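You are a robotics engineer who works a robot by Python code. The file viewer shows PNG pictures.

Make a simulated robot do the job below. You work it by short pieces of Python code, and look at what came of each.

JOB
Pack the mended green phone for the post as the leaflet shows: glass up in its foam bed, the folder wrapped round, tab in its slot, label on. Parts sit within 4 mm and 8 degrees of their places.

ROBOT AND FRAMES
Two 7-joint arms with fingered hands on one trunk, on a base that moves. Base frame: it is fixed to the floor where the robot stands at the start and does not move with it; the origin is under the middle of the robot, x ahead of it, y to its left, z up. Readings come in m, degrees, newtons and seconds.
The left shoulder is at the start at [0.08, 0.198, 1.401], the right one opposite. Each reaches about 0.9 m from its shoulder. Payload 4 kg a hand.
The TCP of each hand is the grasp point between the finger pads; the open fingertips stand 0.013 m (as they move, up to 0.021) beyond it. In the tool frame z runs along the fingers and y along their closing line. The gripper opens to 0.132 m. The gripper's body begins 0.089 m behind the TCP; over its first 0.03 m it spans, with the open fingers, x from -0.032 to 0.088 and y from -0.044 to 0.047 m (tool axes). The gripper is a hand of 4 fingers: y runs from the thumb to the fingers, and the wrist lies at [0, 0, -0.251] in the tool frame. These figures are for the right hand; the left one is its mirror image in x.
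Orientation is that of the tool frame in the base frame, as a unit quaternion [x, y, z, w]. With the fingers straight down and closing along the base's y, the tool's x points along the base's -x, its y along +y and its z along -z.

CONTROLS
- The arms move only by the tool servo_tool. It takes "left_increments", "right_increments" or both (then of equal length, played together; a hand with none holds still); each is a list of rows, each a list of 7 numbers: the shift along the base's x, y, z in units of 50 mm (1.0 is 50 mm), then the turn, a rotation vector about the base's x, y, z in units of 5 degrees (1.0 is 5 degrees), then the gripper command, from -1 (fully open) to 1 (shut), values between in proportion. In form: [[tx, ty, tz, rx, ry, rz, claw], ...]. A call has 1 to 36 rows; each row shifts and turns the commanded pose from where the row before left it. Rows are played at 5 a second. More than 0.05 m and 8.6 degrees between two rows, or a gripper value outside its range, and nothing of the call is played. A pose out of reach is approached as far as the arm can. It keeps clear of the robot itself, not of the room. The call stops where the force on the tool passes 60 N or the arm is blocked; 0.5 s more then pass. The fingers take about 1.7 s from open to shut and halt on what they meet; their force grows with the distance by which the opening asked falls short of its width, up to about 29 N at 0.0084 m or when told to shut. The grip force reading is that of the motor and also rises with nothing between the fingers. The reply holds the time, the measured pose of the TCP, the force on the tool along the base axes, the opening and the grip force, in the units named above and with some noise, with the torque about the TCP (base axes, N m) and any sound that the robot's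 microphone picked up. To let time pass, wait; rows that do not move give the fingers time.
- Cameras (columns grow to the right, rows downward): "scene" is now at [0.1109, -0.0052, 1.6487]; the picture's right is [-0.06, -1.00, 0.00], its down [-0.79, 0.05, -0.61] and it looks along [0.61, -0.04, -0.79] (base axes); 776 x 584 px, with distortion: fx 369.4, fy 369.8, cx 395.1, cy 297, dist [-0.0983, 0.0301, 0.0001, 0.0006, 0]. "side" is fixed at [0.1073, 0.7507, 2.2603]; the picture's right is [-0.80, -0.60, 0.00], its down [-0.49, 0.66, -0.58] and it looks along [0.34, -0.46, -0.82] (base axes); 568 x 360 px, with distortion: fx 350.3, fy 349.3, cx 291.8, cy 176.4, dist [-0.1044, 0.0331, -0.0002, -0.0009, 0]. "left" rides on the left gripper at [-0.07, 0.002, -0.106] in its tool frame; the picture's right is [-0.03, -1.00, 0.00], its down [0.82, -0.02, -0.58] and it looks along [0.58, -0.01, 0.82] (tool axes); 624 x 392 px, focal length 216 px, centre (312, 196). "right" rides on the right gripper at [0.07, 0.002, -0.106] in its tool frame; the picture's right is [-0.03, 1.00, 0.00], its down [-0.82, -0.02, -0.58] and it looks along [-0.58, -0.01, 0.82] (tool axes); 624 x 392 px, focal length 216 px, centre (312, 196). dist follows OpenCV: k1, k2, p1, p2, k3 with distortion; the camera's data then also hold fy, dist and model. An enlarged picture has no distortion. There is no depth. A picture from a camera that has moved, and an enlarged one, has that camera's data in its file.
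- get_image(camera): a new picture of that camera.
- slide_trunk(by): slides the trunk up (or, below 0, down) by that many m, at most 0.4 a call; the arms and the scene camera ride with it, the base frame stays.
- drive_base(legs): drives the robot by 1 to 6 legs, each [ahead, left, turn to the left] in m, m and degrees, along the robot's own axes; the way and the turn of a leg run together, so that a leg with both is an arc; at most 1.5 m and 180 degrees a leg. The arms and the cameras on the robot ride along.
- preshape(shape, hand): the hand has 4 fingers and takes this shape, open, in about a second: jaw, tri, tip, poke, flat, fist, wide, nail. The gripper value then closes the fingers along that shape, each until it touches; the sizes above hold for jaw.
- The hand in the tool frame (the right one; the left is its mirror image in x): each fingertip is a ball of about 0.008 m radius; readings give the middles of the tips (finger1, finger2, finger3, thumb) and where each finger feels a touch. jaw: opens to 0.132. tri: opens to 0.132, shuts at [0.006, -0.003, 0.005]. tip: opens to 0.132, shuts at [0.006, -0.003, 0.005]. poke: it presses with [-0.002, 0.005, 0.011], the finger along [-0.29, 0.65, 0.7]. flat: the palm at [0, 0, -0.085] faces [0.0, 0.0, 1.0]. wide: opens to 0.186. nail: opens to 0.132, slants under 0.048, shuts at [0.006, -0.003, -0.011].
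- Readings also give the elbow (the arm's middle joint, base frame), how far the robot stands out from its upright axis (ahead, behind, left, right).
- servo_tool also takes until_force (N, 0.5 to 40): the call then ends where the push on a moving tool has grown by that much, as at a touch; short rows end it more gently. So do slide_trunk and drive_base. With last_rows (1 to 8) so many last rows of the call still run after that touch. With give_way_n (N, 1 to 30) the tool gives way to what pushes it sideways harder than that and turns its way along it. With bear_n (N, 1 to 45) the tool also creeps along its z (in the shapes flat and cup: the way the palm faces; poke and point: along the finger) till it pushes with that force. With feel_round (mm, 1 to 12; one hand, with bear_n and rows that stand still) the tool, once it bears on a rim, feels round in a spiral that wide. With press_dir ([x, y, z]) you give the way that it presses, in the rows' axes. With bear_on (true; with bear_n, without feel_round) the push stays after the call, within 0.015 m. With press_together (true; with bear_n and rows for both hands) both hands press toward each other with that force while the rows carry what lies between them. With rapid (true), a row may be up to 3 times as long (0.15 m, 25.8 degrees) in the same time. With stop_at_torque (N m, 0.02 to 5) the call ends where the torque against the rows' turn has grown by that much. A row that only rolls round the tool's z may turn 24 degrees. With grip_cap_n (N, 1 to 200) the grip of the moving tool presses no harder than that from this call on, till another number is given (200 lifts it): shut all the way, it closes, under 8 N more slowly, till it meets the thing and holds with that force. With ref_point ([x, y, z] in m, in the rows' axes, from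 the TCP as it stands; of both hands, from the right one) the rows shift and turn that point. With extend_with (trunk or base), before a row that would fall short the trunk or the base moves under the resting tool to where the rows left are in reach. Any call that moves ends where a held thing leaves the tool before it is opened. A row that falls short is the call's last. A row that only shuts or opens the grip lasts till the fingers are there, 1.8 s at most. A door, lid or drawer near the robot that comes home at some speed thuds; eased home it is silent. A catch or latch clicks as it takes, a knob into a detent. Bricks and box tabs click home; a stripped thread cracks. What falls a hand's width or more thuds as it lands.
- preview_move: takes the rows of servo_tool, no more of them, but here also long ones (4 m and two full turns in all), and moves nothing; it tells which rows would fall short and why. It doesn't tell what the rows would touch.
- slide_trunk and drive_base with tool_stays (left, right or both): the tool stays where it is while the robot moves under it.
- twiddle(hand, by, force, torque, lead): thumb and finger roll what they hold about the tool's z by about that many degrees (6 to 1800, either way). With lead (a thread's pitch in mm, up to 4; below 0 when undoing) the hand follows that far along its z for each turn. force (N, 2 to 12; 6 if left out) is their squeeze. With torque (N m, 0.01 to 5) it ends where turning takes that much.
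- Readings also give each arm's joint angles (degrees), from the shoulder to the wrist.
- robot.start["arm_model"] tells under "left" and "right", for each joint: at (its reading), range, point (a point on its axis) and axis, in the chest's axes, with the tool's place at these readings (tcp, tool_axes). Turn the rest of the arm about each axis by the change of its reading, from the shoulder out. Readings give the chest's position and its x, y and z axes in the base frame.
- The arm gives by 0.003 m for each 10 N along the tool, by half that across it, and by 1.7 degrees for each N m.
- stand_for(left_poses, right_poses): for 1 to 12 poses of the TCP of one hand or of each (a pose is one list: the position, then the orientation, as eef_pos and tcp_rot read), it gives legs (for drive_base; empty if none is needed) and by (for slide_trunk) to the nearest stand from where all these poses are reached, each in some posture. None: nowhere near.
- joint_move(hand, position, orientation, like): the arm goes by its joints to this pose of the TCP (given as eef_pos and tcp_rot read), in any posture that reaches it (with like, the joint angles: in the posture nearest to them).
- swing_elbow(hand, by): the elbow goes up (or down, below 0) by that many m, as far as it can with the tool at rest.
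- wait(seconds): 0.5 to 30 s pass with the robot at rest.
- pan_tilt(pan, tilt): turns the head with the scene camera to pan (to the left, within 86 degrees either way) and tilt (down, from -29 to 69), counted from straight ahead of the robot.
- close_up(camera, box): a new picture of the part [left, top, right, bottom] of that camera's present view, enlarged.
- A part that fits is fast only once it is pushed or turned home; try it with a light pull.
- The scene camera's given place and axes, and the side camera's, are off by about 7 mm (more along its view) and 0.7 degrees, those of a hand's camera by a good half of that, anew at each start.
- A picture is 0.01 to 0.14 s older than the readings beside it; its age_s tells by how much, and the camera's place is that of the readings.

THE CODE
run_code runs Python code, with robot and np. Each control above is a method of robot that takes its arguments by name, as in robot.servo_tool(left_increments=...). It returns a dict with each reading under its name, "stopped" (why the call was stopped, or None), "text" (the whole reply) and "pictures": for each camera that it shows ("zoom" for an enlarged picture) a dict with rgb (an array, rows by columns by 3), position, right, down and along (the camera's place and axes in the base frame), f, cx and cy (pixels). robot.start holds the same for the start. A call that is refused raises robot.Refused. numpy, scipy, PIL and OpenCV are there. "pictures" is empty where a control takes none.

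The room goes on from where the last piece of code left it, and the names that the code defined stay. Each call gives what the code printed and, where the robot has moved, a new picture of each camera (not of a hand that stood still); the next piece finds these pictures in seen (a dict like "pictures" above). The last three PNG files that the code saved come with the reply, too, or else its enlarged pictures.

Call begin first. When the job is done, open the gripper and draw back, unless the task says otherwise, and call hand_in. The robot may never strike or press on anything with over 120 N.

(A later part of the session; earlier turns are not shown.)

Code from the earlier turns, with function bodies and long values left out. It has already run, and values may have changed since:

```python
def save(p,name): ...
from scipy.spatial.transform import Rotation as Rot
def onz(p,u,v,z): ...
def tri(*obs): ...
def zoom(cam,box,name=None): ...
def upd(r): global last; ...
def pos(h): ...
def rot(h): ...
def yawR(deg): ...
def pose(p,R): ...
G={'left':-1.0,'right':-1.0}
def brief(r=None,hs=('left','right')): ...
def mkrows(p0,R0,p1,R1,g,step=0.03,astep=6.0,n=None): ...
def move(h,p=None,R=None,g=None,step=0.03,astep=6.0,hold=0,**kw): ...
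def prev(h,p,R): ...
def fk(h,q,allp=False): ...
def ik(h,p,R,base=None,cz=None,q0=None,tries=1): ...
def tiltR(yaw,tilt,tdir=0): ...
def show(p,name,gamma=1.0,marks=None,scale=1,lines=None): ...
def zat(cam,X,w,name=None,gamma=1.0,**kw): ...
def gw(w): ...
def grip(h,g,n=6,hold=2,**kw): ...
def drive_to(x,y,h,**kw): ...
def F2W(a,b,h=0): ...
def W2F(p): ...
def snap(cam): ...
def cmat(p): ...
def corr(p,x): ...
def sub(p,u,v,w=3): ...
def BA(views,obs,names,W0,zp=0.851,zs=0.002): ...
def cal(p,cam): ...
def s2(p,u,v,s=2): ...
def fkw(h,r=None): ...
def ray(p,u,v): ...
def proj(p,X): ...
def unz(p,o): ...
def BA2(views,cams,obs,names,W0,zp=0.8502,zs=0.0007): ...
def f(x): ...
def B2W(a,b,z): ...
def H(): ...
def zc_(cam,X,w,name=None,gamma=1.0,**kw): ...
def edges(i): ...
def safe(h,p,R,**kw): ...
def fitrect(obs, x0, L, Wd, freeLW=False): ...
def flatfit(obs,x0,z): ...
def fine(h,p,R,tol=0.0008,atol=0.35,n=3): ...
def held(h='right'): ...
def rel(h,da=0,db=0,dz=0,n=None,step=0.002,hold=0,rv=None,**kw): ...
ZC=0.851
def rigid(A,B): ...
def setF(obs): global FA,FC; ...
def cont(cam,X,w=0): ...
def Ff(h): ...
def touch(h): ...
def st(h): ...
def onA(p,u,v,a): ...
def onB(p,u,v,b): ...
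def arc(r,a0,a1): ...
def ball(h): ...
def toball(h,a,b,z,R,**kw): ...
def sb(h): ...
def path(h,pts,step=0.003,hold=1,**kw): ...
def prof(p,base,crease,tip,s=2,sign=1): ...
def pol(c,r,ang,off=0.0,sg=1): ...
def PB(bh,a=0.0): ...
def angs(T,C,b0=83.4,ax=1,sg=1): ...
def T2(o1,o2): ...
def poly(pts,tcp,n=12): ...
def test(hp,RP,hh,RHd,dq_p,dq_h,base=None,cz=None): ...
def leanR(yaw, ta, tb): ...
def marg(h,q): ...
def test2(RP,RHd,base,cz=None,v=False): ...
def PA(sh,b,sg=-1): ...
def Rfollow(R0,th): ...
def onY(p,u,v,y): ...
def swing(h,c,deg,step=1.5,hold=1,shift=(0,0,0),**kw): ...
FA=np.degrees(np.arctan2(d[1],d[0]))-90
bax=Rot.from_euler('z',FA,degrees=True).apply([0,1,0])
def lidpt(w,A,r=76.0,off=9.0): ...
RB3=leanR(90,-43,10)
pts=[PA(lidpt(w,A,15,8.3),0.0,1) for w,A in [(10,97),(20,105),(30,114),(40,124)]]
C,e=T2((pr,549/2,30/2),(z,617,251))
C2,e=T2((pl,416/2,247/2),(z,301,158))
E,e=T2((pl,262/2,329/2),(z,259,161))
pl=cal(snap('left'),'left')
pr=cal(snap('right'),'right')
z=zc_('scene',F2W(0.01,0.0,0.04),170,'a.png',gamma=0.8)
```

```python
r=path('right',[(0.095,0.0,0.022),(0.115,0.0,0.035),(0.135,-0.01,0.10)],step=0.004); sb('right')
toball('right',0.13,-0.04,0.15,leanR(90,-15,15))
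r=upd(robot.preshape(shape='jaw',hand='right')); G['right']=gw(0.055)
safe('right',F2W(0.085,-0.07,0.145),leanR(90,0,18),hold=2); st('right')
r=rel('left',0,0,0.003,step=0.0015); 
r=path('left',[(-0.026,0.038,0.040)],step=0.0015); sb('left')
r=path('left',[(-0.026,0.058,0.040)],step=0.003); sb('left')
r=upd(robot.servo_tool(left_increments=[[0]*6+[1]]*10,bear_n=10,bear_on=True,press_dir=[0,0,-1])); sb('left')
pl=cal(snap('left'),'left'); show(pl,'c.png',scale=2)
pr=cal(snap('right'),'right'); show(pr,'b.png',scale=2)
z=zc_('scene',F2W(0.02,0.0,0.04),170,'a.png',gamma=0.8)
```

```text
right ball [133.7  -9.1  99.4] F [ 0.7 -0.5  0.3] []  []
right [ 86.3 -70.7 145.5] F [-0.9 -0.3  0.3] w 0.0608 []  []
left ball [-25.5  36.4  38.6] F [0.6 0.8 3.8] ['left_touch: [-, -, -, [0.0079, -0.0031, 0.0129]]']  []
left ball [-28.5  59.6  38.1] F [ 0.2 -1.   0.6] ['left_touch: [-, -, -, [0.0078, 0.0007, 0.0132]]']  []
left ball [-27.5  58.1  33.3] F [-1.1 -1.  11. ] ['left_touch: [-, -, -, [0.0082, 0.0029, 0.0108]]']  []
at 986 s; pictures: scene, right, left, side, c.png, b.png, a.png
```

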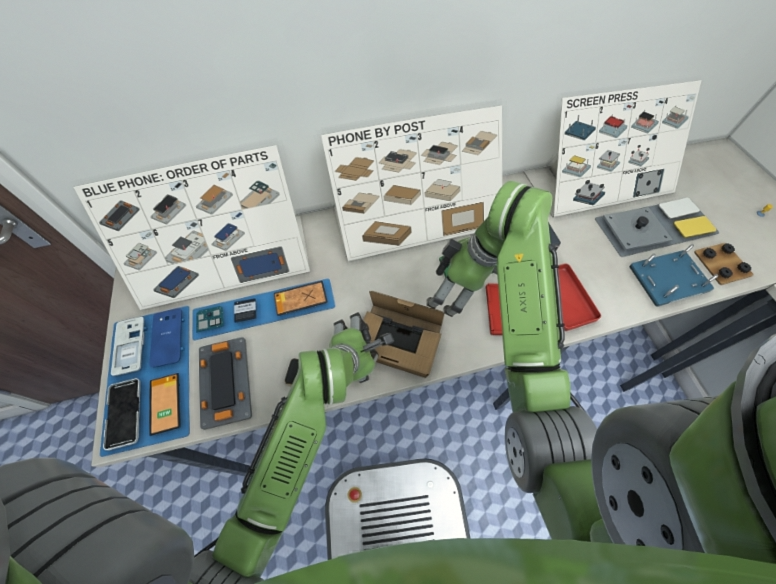

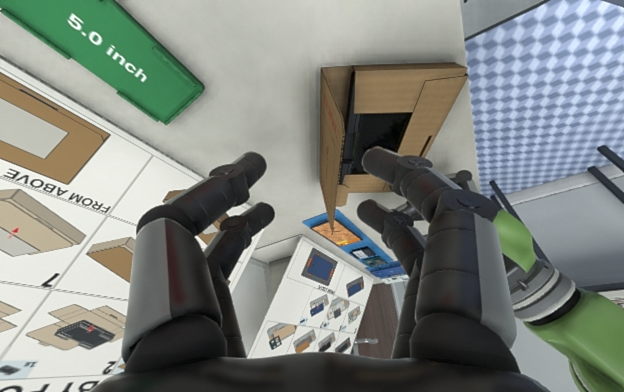

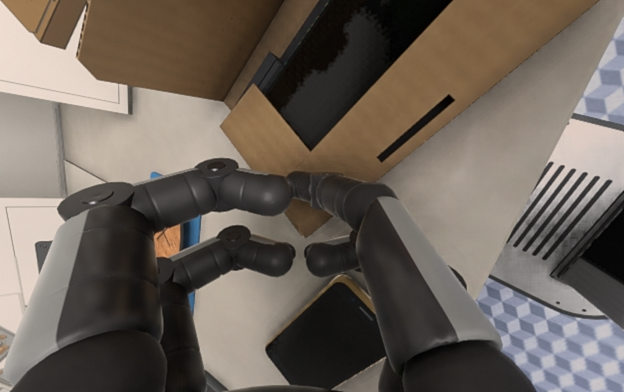

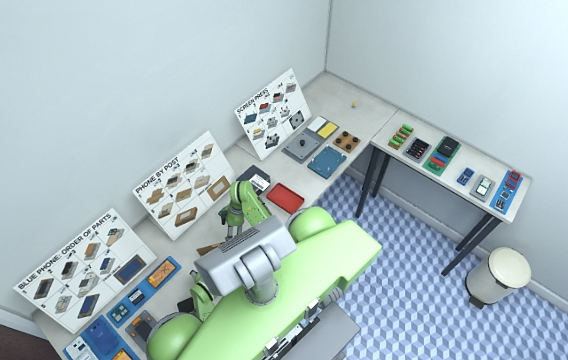

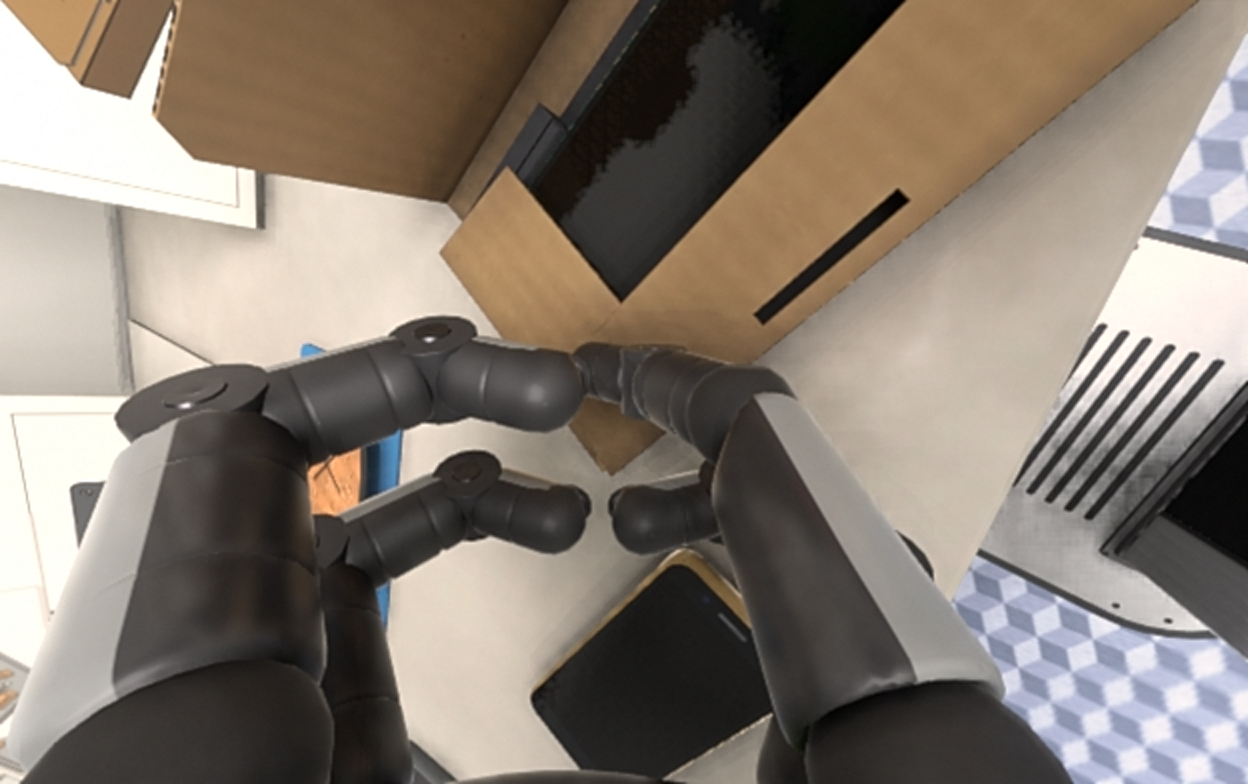

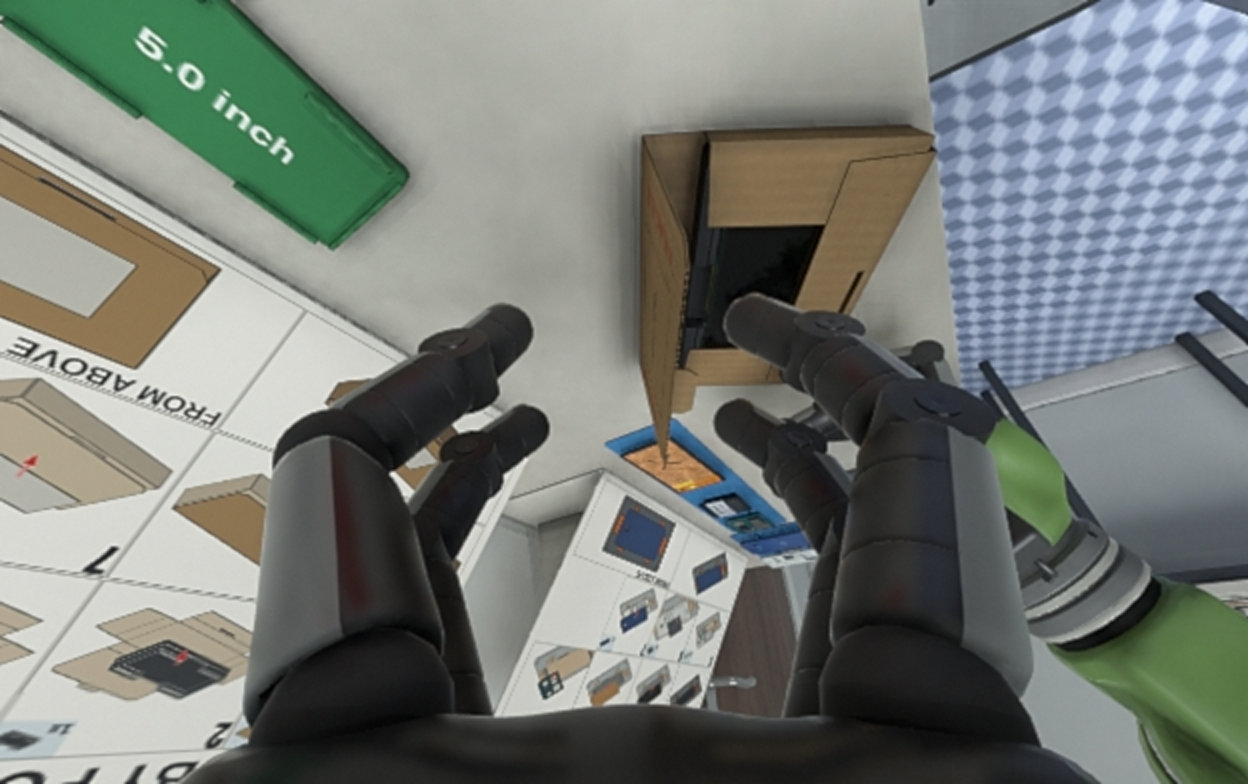

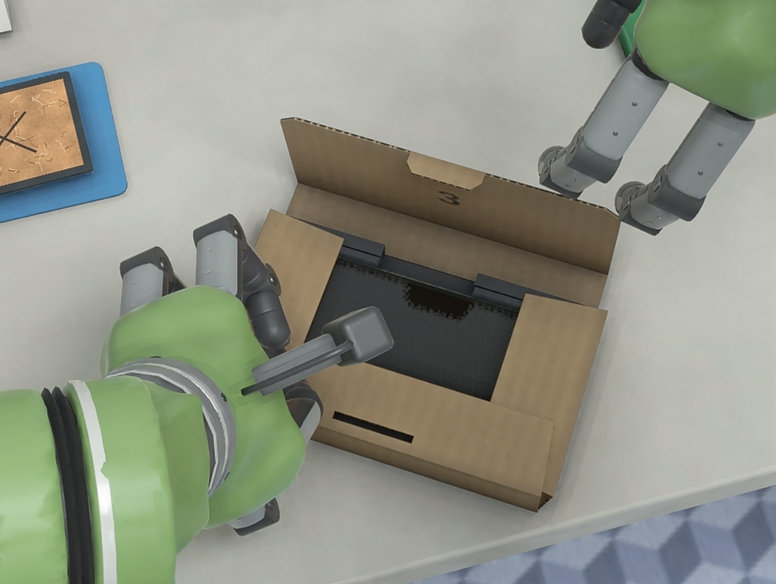

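```python
C,e=T2((pr,643/2,136/2),(z,608,274)); print('crease R',C,e)
E,e=T2((pr,686/2,238/2),(z,620,217)); print('lidR2',E,e)
angs(E,C,49.4,0,1)
C2,e=T2((pl,447/2,202/2),(z,298,183)); E2,e=T2((pl,196/2,160/2),(z,281,120)); angs(E2,C2,49.4,0,1)
print('BR',(W2F(onz(pr,703/2,132/2,ZC))*1000).round(1))
```

```text
crease R [ 74.8 -84.1   5.5] [0.0002, 0.0002]
lidR2 [ 62.8 -83.8  88.5] [0.0006, 0.0006]
tip [ 62.8 -83.8  88.5] crease [ 74.8 -84.1   5.5] wall 10 flap 98 bend 88
tip [63.6 81.  87. ] crease [74.4 80.3  6.9] wall 13 flap 98 bend 84
BR [ 45.8 -83.4   1. ]
at 986 s; pictures: none, as the robot has not moved
```

```python
FC=F2W(-0.0035,-0.001,0.001)
for x in (-0.018,0.018):
    print([(W2F(pos('left')+rot('left').apply(p))*1000).round() for p in ([x,0.008,-0.022],[x,0.035,-0.030],[x,0.058,-0.062])])
print('cam',(W2F(pos('left')+rot('left').apply([-0.075,0,-0.11]))*1000).round())
RPN=leanR(90,8,15); PN=np.array([0.0678,-0.052,0.083])
dz=Rot.from_euler('z',-FA,degrees=True).apply(RPN.apply([0,0,1]))
safe('right',F2W(*(PN-0.05*dz)),RPN,step=0.012)
safe('right',F2W(*PN),RPN,step=0.008,hold=1,until_force=4); st('right')
pr=cal(snap('right'),'right'); show(pr,'a.png',scale=1)
r=grip('right',gw(0.012),n=4,hold=0)
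r=grip('right',1.0,n=6,hold=4,grip_cap_n=16); st('right'); sb('left')
pr=cal(snap('right'),'right'); show(pr,'b.png',scale=2)
```

```text
[array([-25.,  50.,  65.]), array([-13.,  68.,  84.]), array([-17.,  82., 120.])]
[array([-44.,  78.,  52.]), array([-32.,  95.,  70.]), array([-36., 110., 107.])]
cam [-52.   1. 154.]
right [ 68.5 -52.7  81.9] F [-0.2 -0.  -0.3] w 0.0545 []  []
right [ 68.3 -52.9  81.8] F [-0.4  0.4 -0.1] w 0.005 ['right_touch: [[0.0179, 0.0002, 0.0036], [-0.0183, 0.0012, 0.0036], [-0.018, -0.0014, 0.0029], [0.0186, -0.0008, 0.0031]]']  []
left ball [-23.4  60.9  35.2] F [1.5 2.2 9. ] ['left_touch: [-, -, -, [0.0082, 0.0, 0.0117]]']  []
at 996 s; pictures: scene, right, side, a.png, b.png
```

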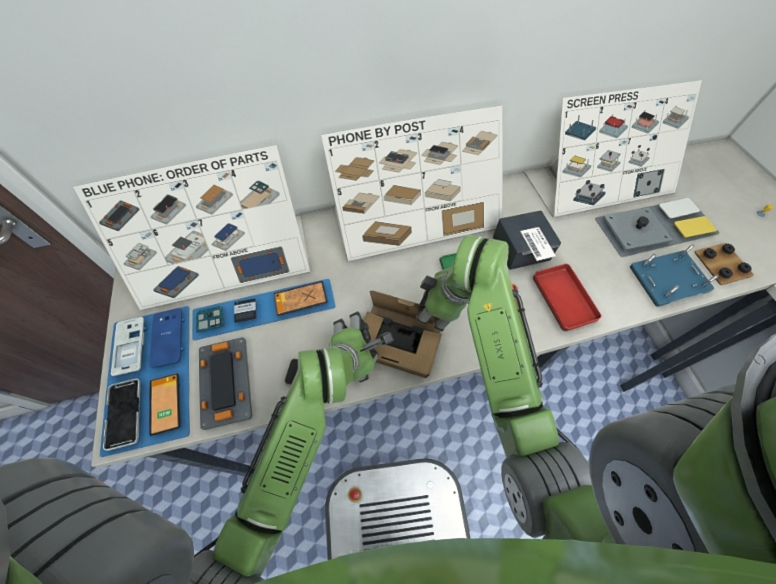

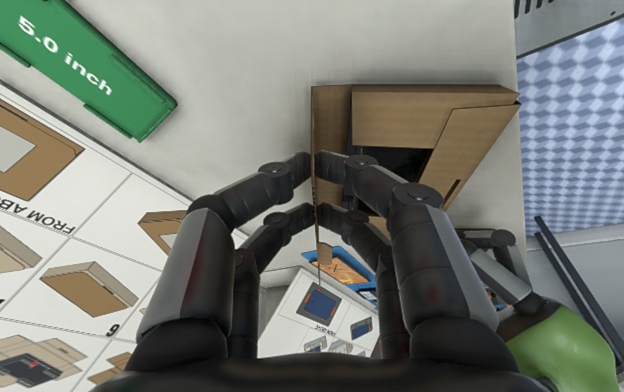

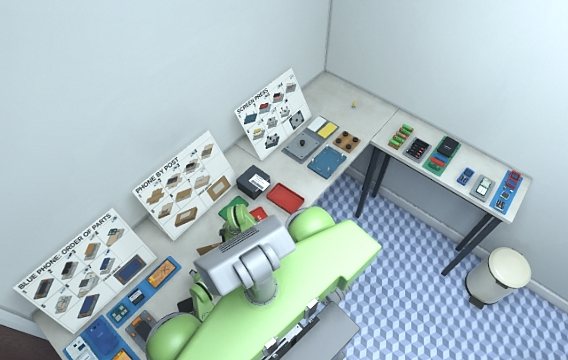

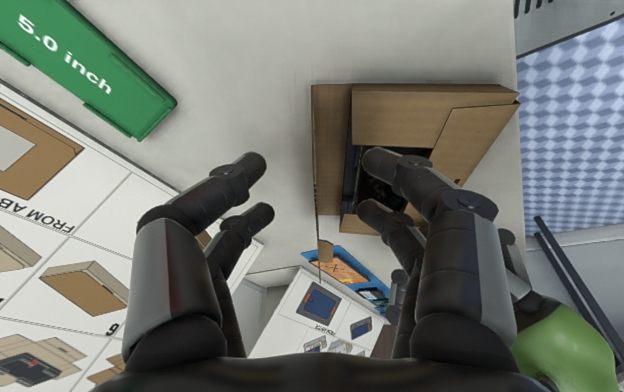

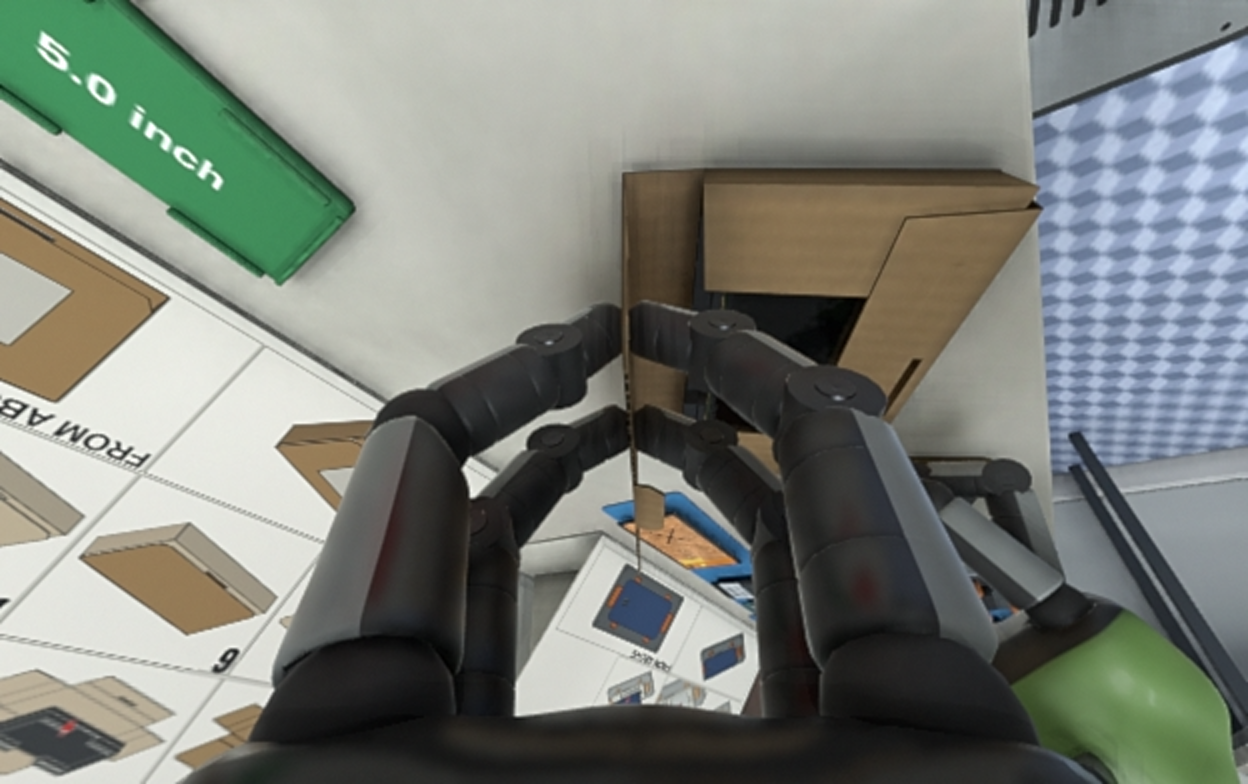

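```python
import inspect
print(FC,FA)
st('left'); st('right')
```

```text
[0.6544 0.5018 0.851 ] -35.906402485089664
left [-26.3  61.   38.9] F [1.5 2.2 9. ] w 0.0 ['left_touch: [-, -, -, [0.0082, 0.0, 0.0117]]']  []
right [ 68.3 -52.9  81.8] F [-0.4  0.4 -0.1] w 0.005 ['right_touch: [[0.0179, 0.0002, 0.0036], [-0.0183, 0.0012, 0.0036], [-0.018, -0.0014, 0.0029], [0.0186, -0.0008, 0.0031]]']  []
at 996 s; pictures: none, as the robot has not moved
```

```python
z=zc_('scene',F2W(0.02,0,0.04),220,'s.png')
show(snap('right'),'r.png',scale=2); show(snap('left'),'l.png',scale=2)
```

```text
at 996 s; pictures: s.png, r.png, l.png
```

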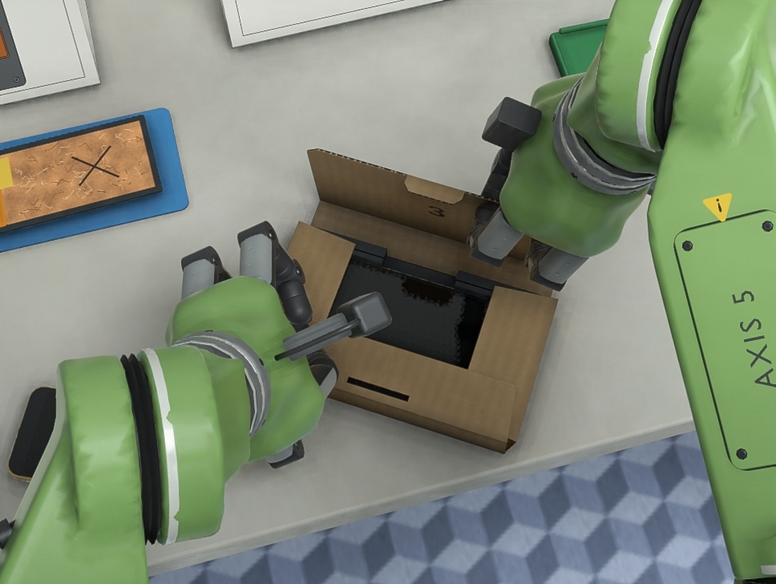

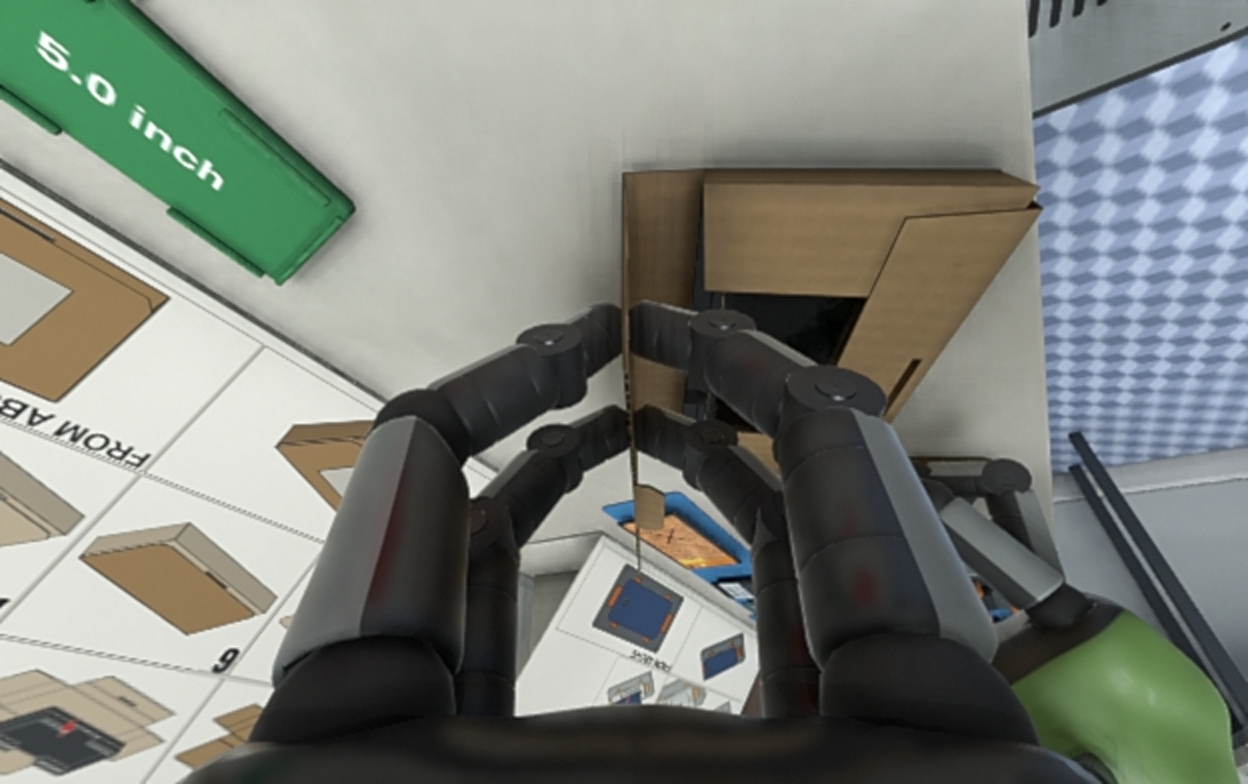

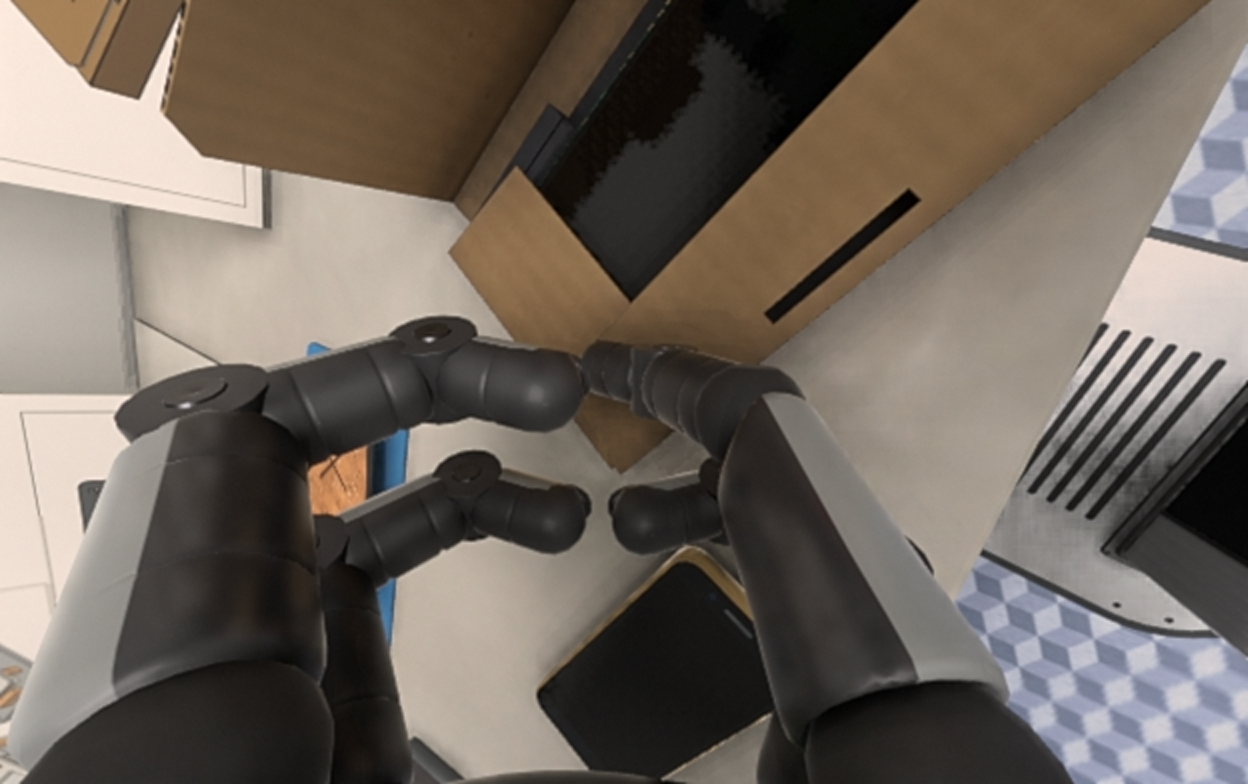

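```python
def pinchto(w,A,ta,r=76.5,b=-52.9,tb=15,**kw):
    q=lidpt(w,A,r,0.0)
    move('right',F2W(q[0],b/1000,q[1]),leanR(90,ta,tb),step=0.003,astep=2,hold=2,**kw); st('right')
print(lidpt(10,98,76.5,0)*1000)
pinchto(20,105,14)
pinchto(30,112,20)
sb('left')
z=zc_('scene',F2W(0.02,0,0.04),220,'s.png')
show(snap('right'),'r.png',scale=2); show(snap('left'),'l.png',scale=2)
```

```text
[68.1005 81.9302]
right [ 57.2 -54.1  85.6] F [ 0.4 -0.9 -1.7] w 0.005 ['right_touch: [[0.0178, -0.0004, 0.0034], [-0.0192, 0.0004, 0.0032], [-0.0175, -0.0006, 0.0039], [0.0192, -0.0012, 0.003]]']  []
right [ 46.8 -53.6  87. ] F [ 0.5 -2.6 -1.5] w 0.005 ['right_touch: [[0.0187, -0.0004, 0.003], [-0.0191, 0.0005, 0.0028], [-0.0181, -0.0002, 0.0041], [0.019, -0.0025, 0.0029]]']  []
left ball [-24.1  60.   35.1] F [-0.2  2.5  9.3] ['left_touch: [-, -, -, [0.0073, 0.001, 0.0122]]']  []
at 999 s; pictures: scene, right, side, s.png, r.png, l.png
```

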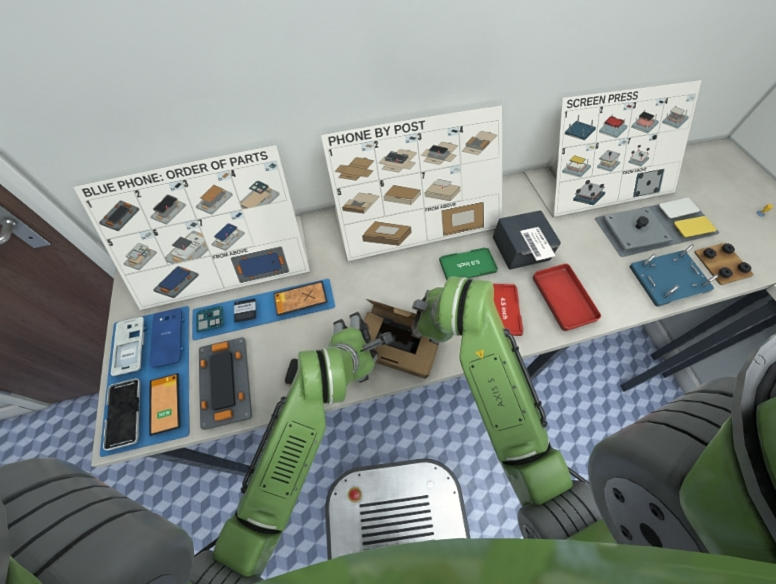

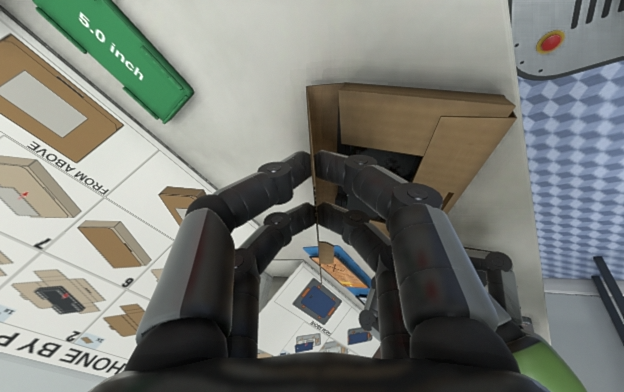

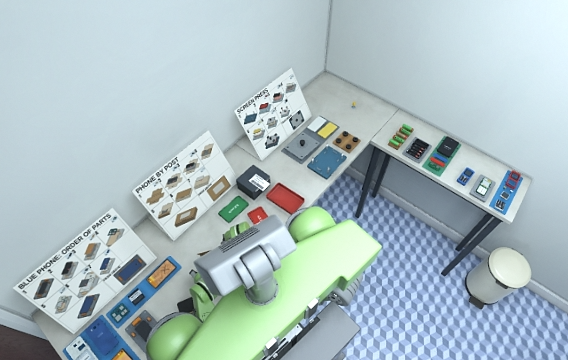

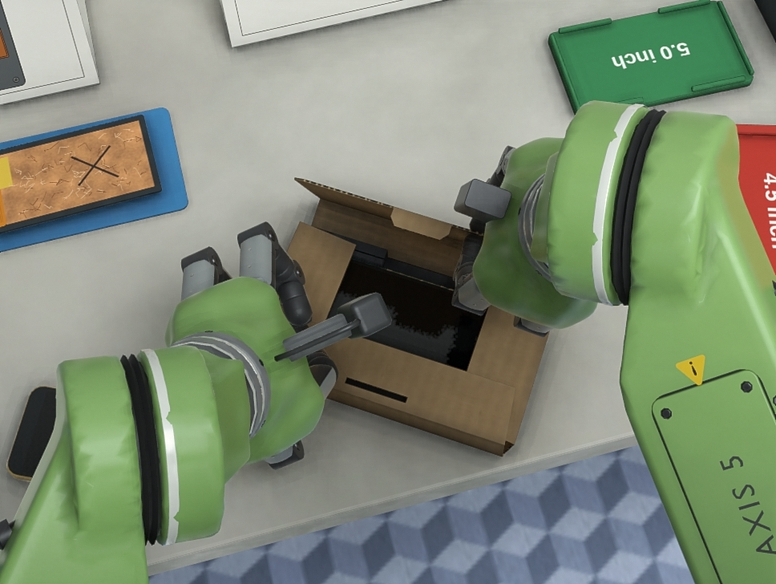

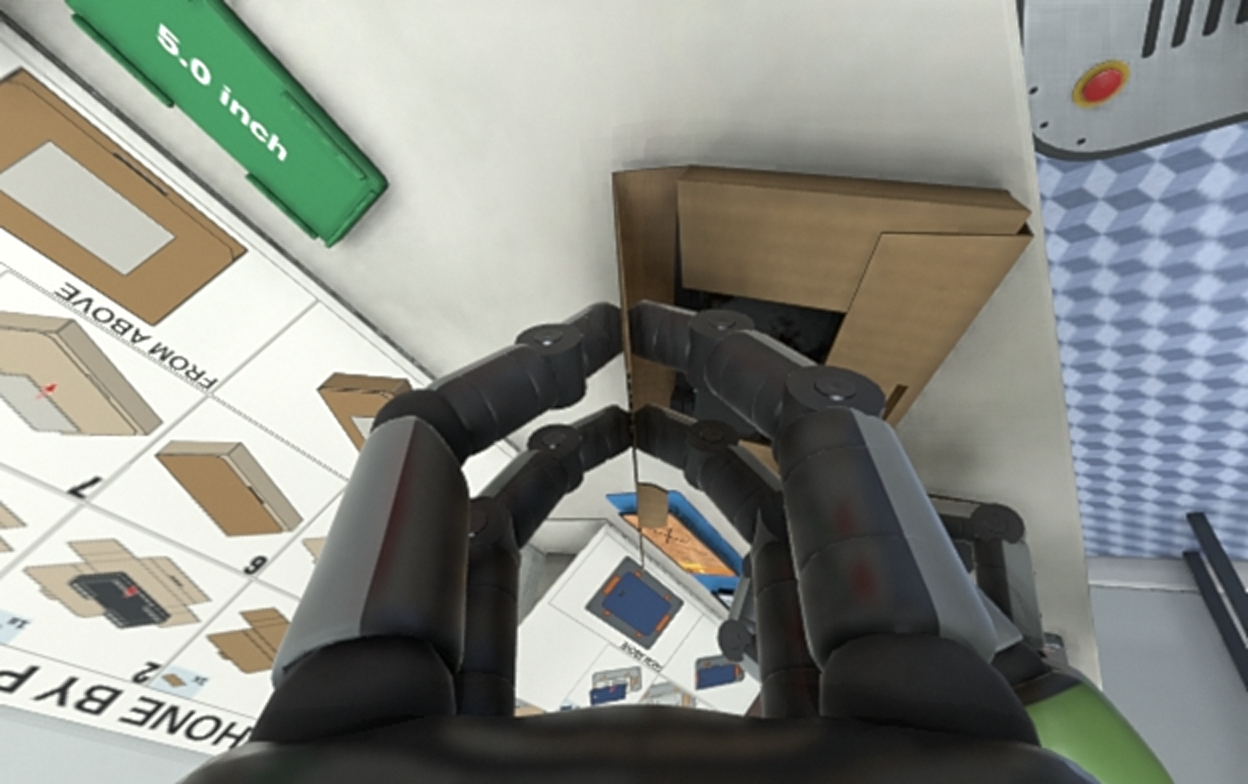

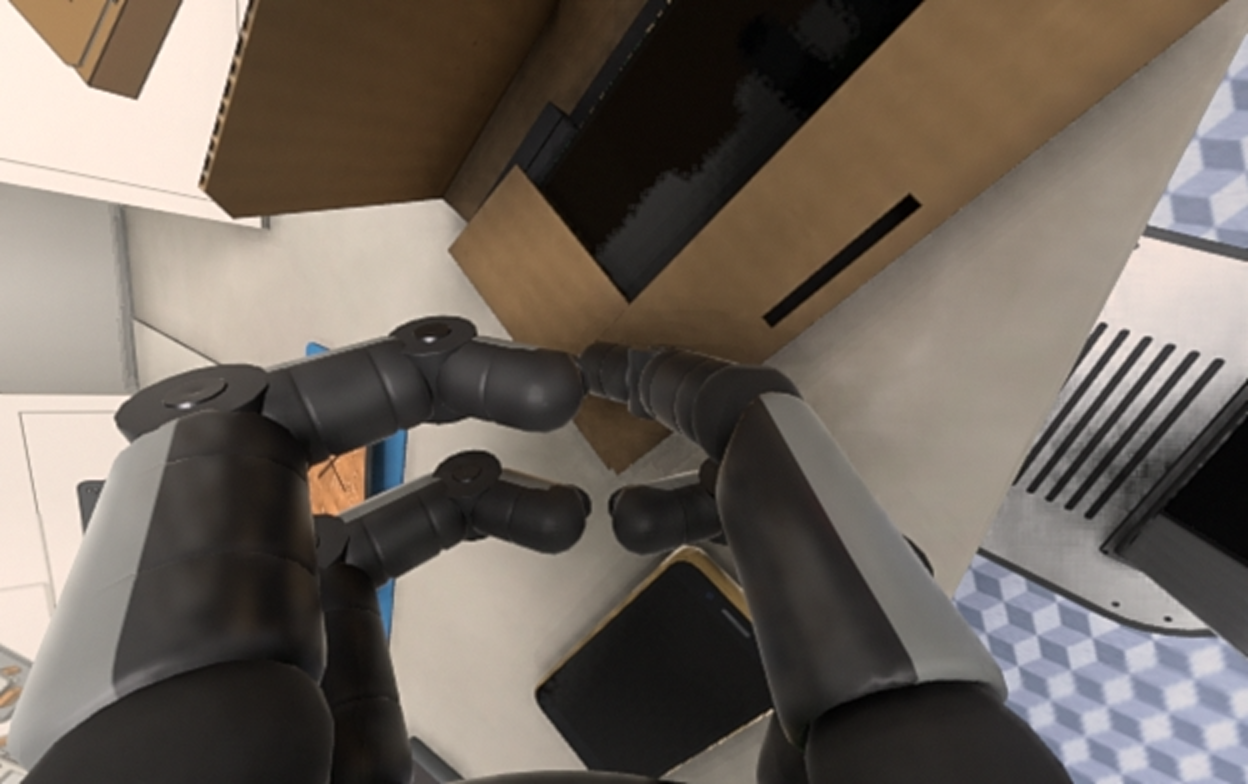

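```python
def Rb(deg,R0): return Rot.from_rotvec(-bax*np.radians(deg))*R0
Rz=Rot.from_euler('z',FA,degrees=True)
print((Rz.inv()*rot('right')).as_matrix().round(3)); print((Rz.inv()*Rb(12,RPN)).as_matrix().round(3))
def pinchto(w,A,rd,r=76.5,b=-53.5,**kw):
    q=lidpt(w,A,r,0.0)
    move('right',F2W(q[0],b/1000,q[1]),Rb(rd,RPN),step=0.003,astep=2,hold=2,**kw); st('right')
pinchto(30,112,12,b=-54.5)
pinchto(40,119,18,b=-54.5)
sb('left')
z=zc_('scene',F2W(0.02,0,0.04),220,'s.png')
show(snap('right'),'r.png',scale=2); show(snap('left'),'l.png',scale=2)
```

```text
[[ 0.042 -0.943  0.33 ]
 [-0.969  0.041  0.242]
 [-0.242 -0.33  -0.912]]
[[ 0.071 -0.941  0.331]
 [-0.966  0.018  0.256]
 [-0.247 -0.338 -0.908]]
right [ 46.3 -53.6  86.8] F [ 0.8 -1.6 -1.4] w 0.0051 ['right_touch: [[0.0183, -0.0004, 0.0026], [-0.0189, 0.0016, 0.0026], [-0.0179, -0.0008, 0.0044], [0.019, -0.0013, 0.0028]]']  []
right [ 35.9 -54.9  87.6] F [ 1.9 -1.  -2.7] w 0.0051 ['right_touch: [[0.0176, 0.0013, 0.0027], [-0.0177, 0.0005, 0.0022], [-0.0179, -0.0002, 0.0034], [0.0193, -0.0007, 0.0031]]']  []
left ball [-24.   60.   35.3] F [-0.4  0.9  8.5] ['left_touch: [-, -, -, [0.0086, 0.0006, 0.0119]]']  []
at 1001 s; pictures: scene, right, side, s.png, r.png, l.png
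```

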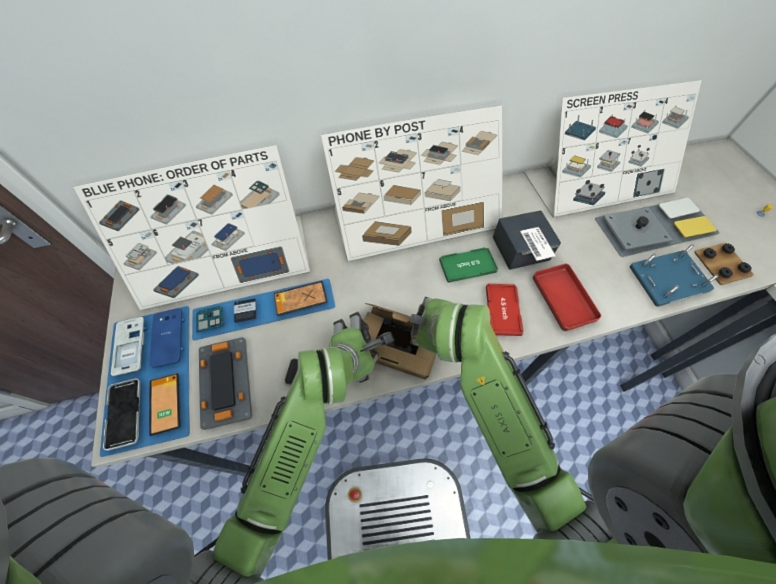

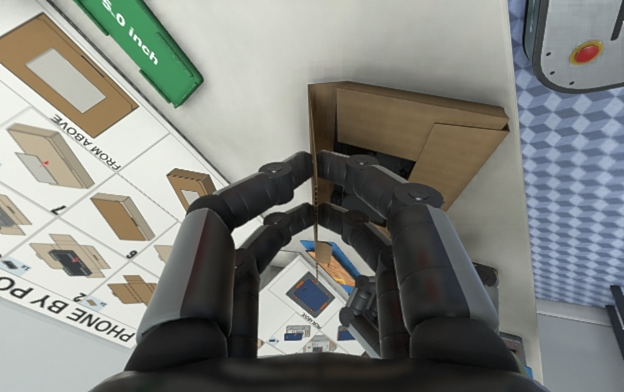

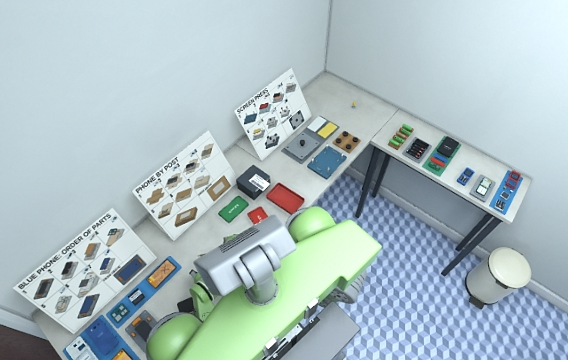

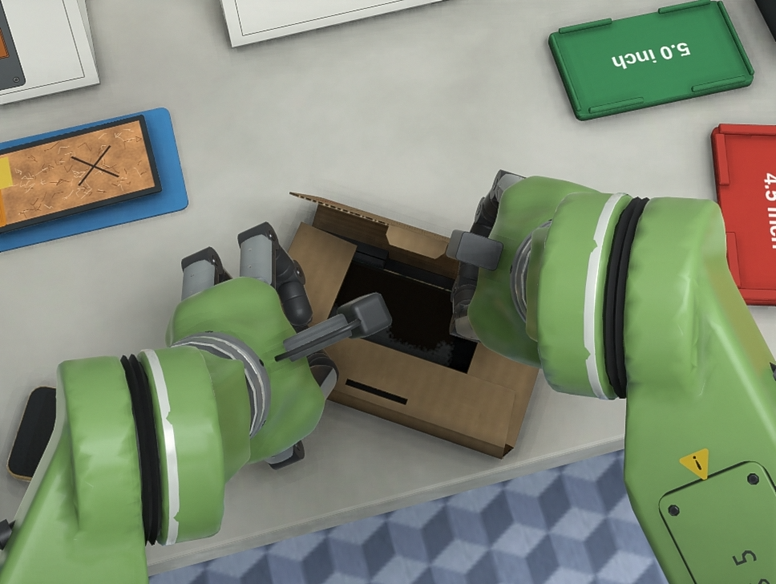

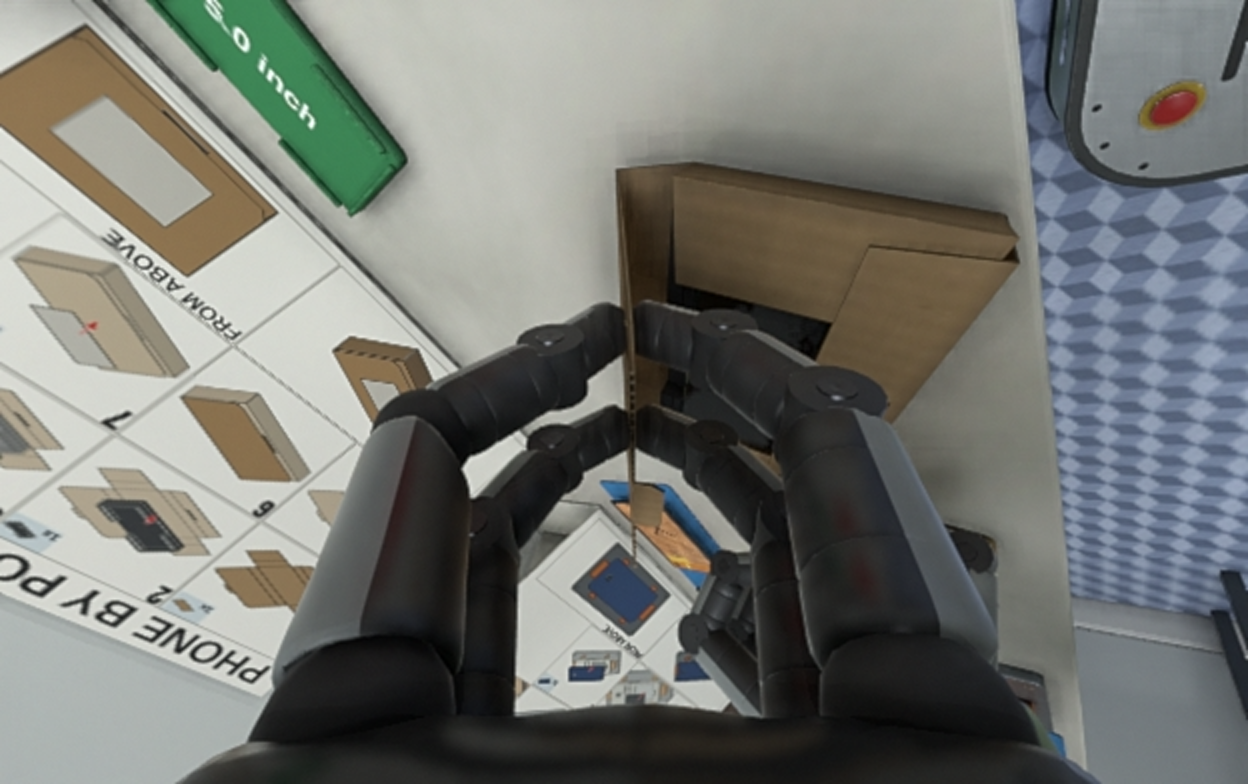

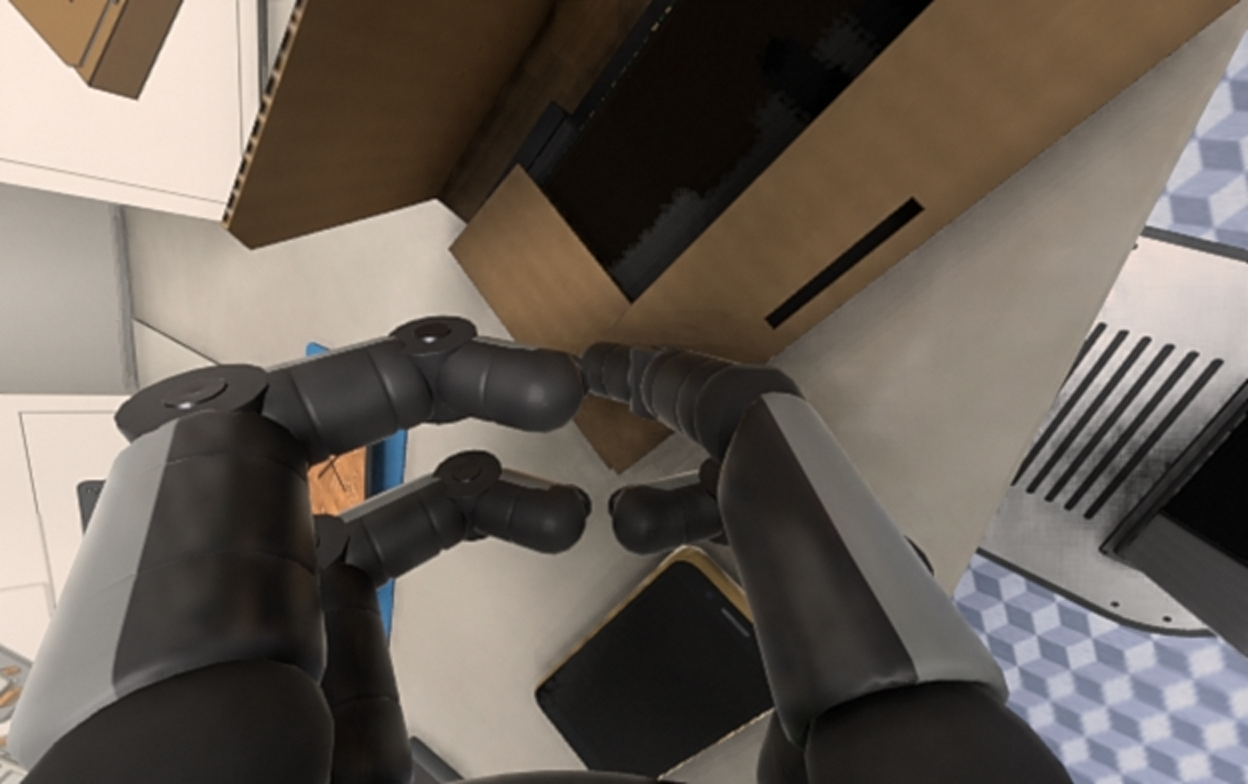

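```python
pl=cal(snap('left'),'left'); pr=cal(snap('right'),'right')
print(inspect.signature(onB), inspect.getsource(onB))
def PBm(p,u,v,b): 
    X=onB(p,u,v,b); return X
print(onB(pl,438/2,200/2,0.0834), onB(pr,617/2,168/2,-0.0834), onB(pr,693/2,162/2,-0.0834))
z=zc_('right',F2W(0.03,-0.083,0.015),200,'r.png',0.7)
z2=zc_('left',F2W(0.06,0.083,0.015),160,'l.png',0.7)
```

```text
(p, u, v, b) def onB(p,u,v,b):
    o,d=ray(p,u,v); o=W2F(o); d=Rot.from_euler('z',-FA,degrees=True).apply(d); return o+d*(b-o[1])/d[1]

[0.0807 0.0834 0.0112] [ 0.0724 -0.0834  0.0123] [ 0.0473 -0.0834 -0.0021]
at 1001 s; pictures: r.png, l.png
```

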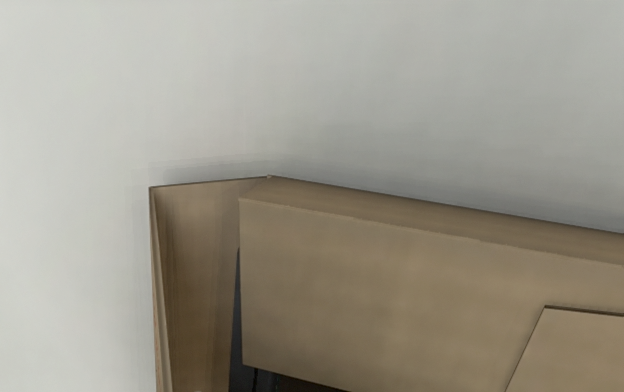

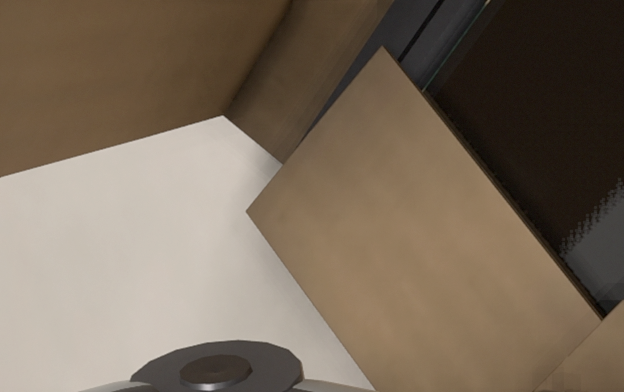

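```python
upd(robot.servo_tool(left_increments=[[0]*6+[G['left']]]*8,bear_n=16,bear_on=True,press_dir=[0,0,-1])); sb('left'); st('right')
pinchto(46,126,26,b=-55)
sb('left')
pr=cal(snap('right'),'right')
z=zc_('right',F2W(0.03,-0.083,0.015),200,'r.png',0.7)
z2=zc_('left',F2W(0.04,0.083,0.04),300,'l.png',0.7)
zs=zc_('scene',F2W(0.02,0,0.04),220,'s.png')
```

```text
left ball [-24.6  58.7  35. ] F [-1.5 -0.3 15.2] ['left_touch: [-, -, -, [0.0086, 0.0025, 0.0113]]']  []
right [ 35.2 -54.1  88.3] F [ 1.8 -0.2 -1.2] w 0.0051 ['right_touch: [[0.0175, 0.0011, 0.0033], [-0.0183, 0.0013, 0.0026], [-0.0181, -0.0018, 0.0041], [0.0191, -0.0018, 0.0033]]']  []
right [ 23.1 -53.2  83.6] F [ 2.1  2.7 -2.6] w 0.005 ['right_touch: [[0.0176, 0.0018, 0.0024], [-0.018, 0.0012, 0.0024], [-0.018, -0.001, 0.0037], [0.018, -0.0006, 0.0036]]']  []
left ball [-24.8  58.6  35.1] F [-2.4 -0.4 17.5] ['left_touch: [-, -, -, [0.0069, 0.0026, 0.0121]]']  []
at 1005 s; pictures: scene, right, side, r.png, l.png, s.png
```

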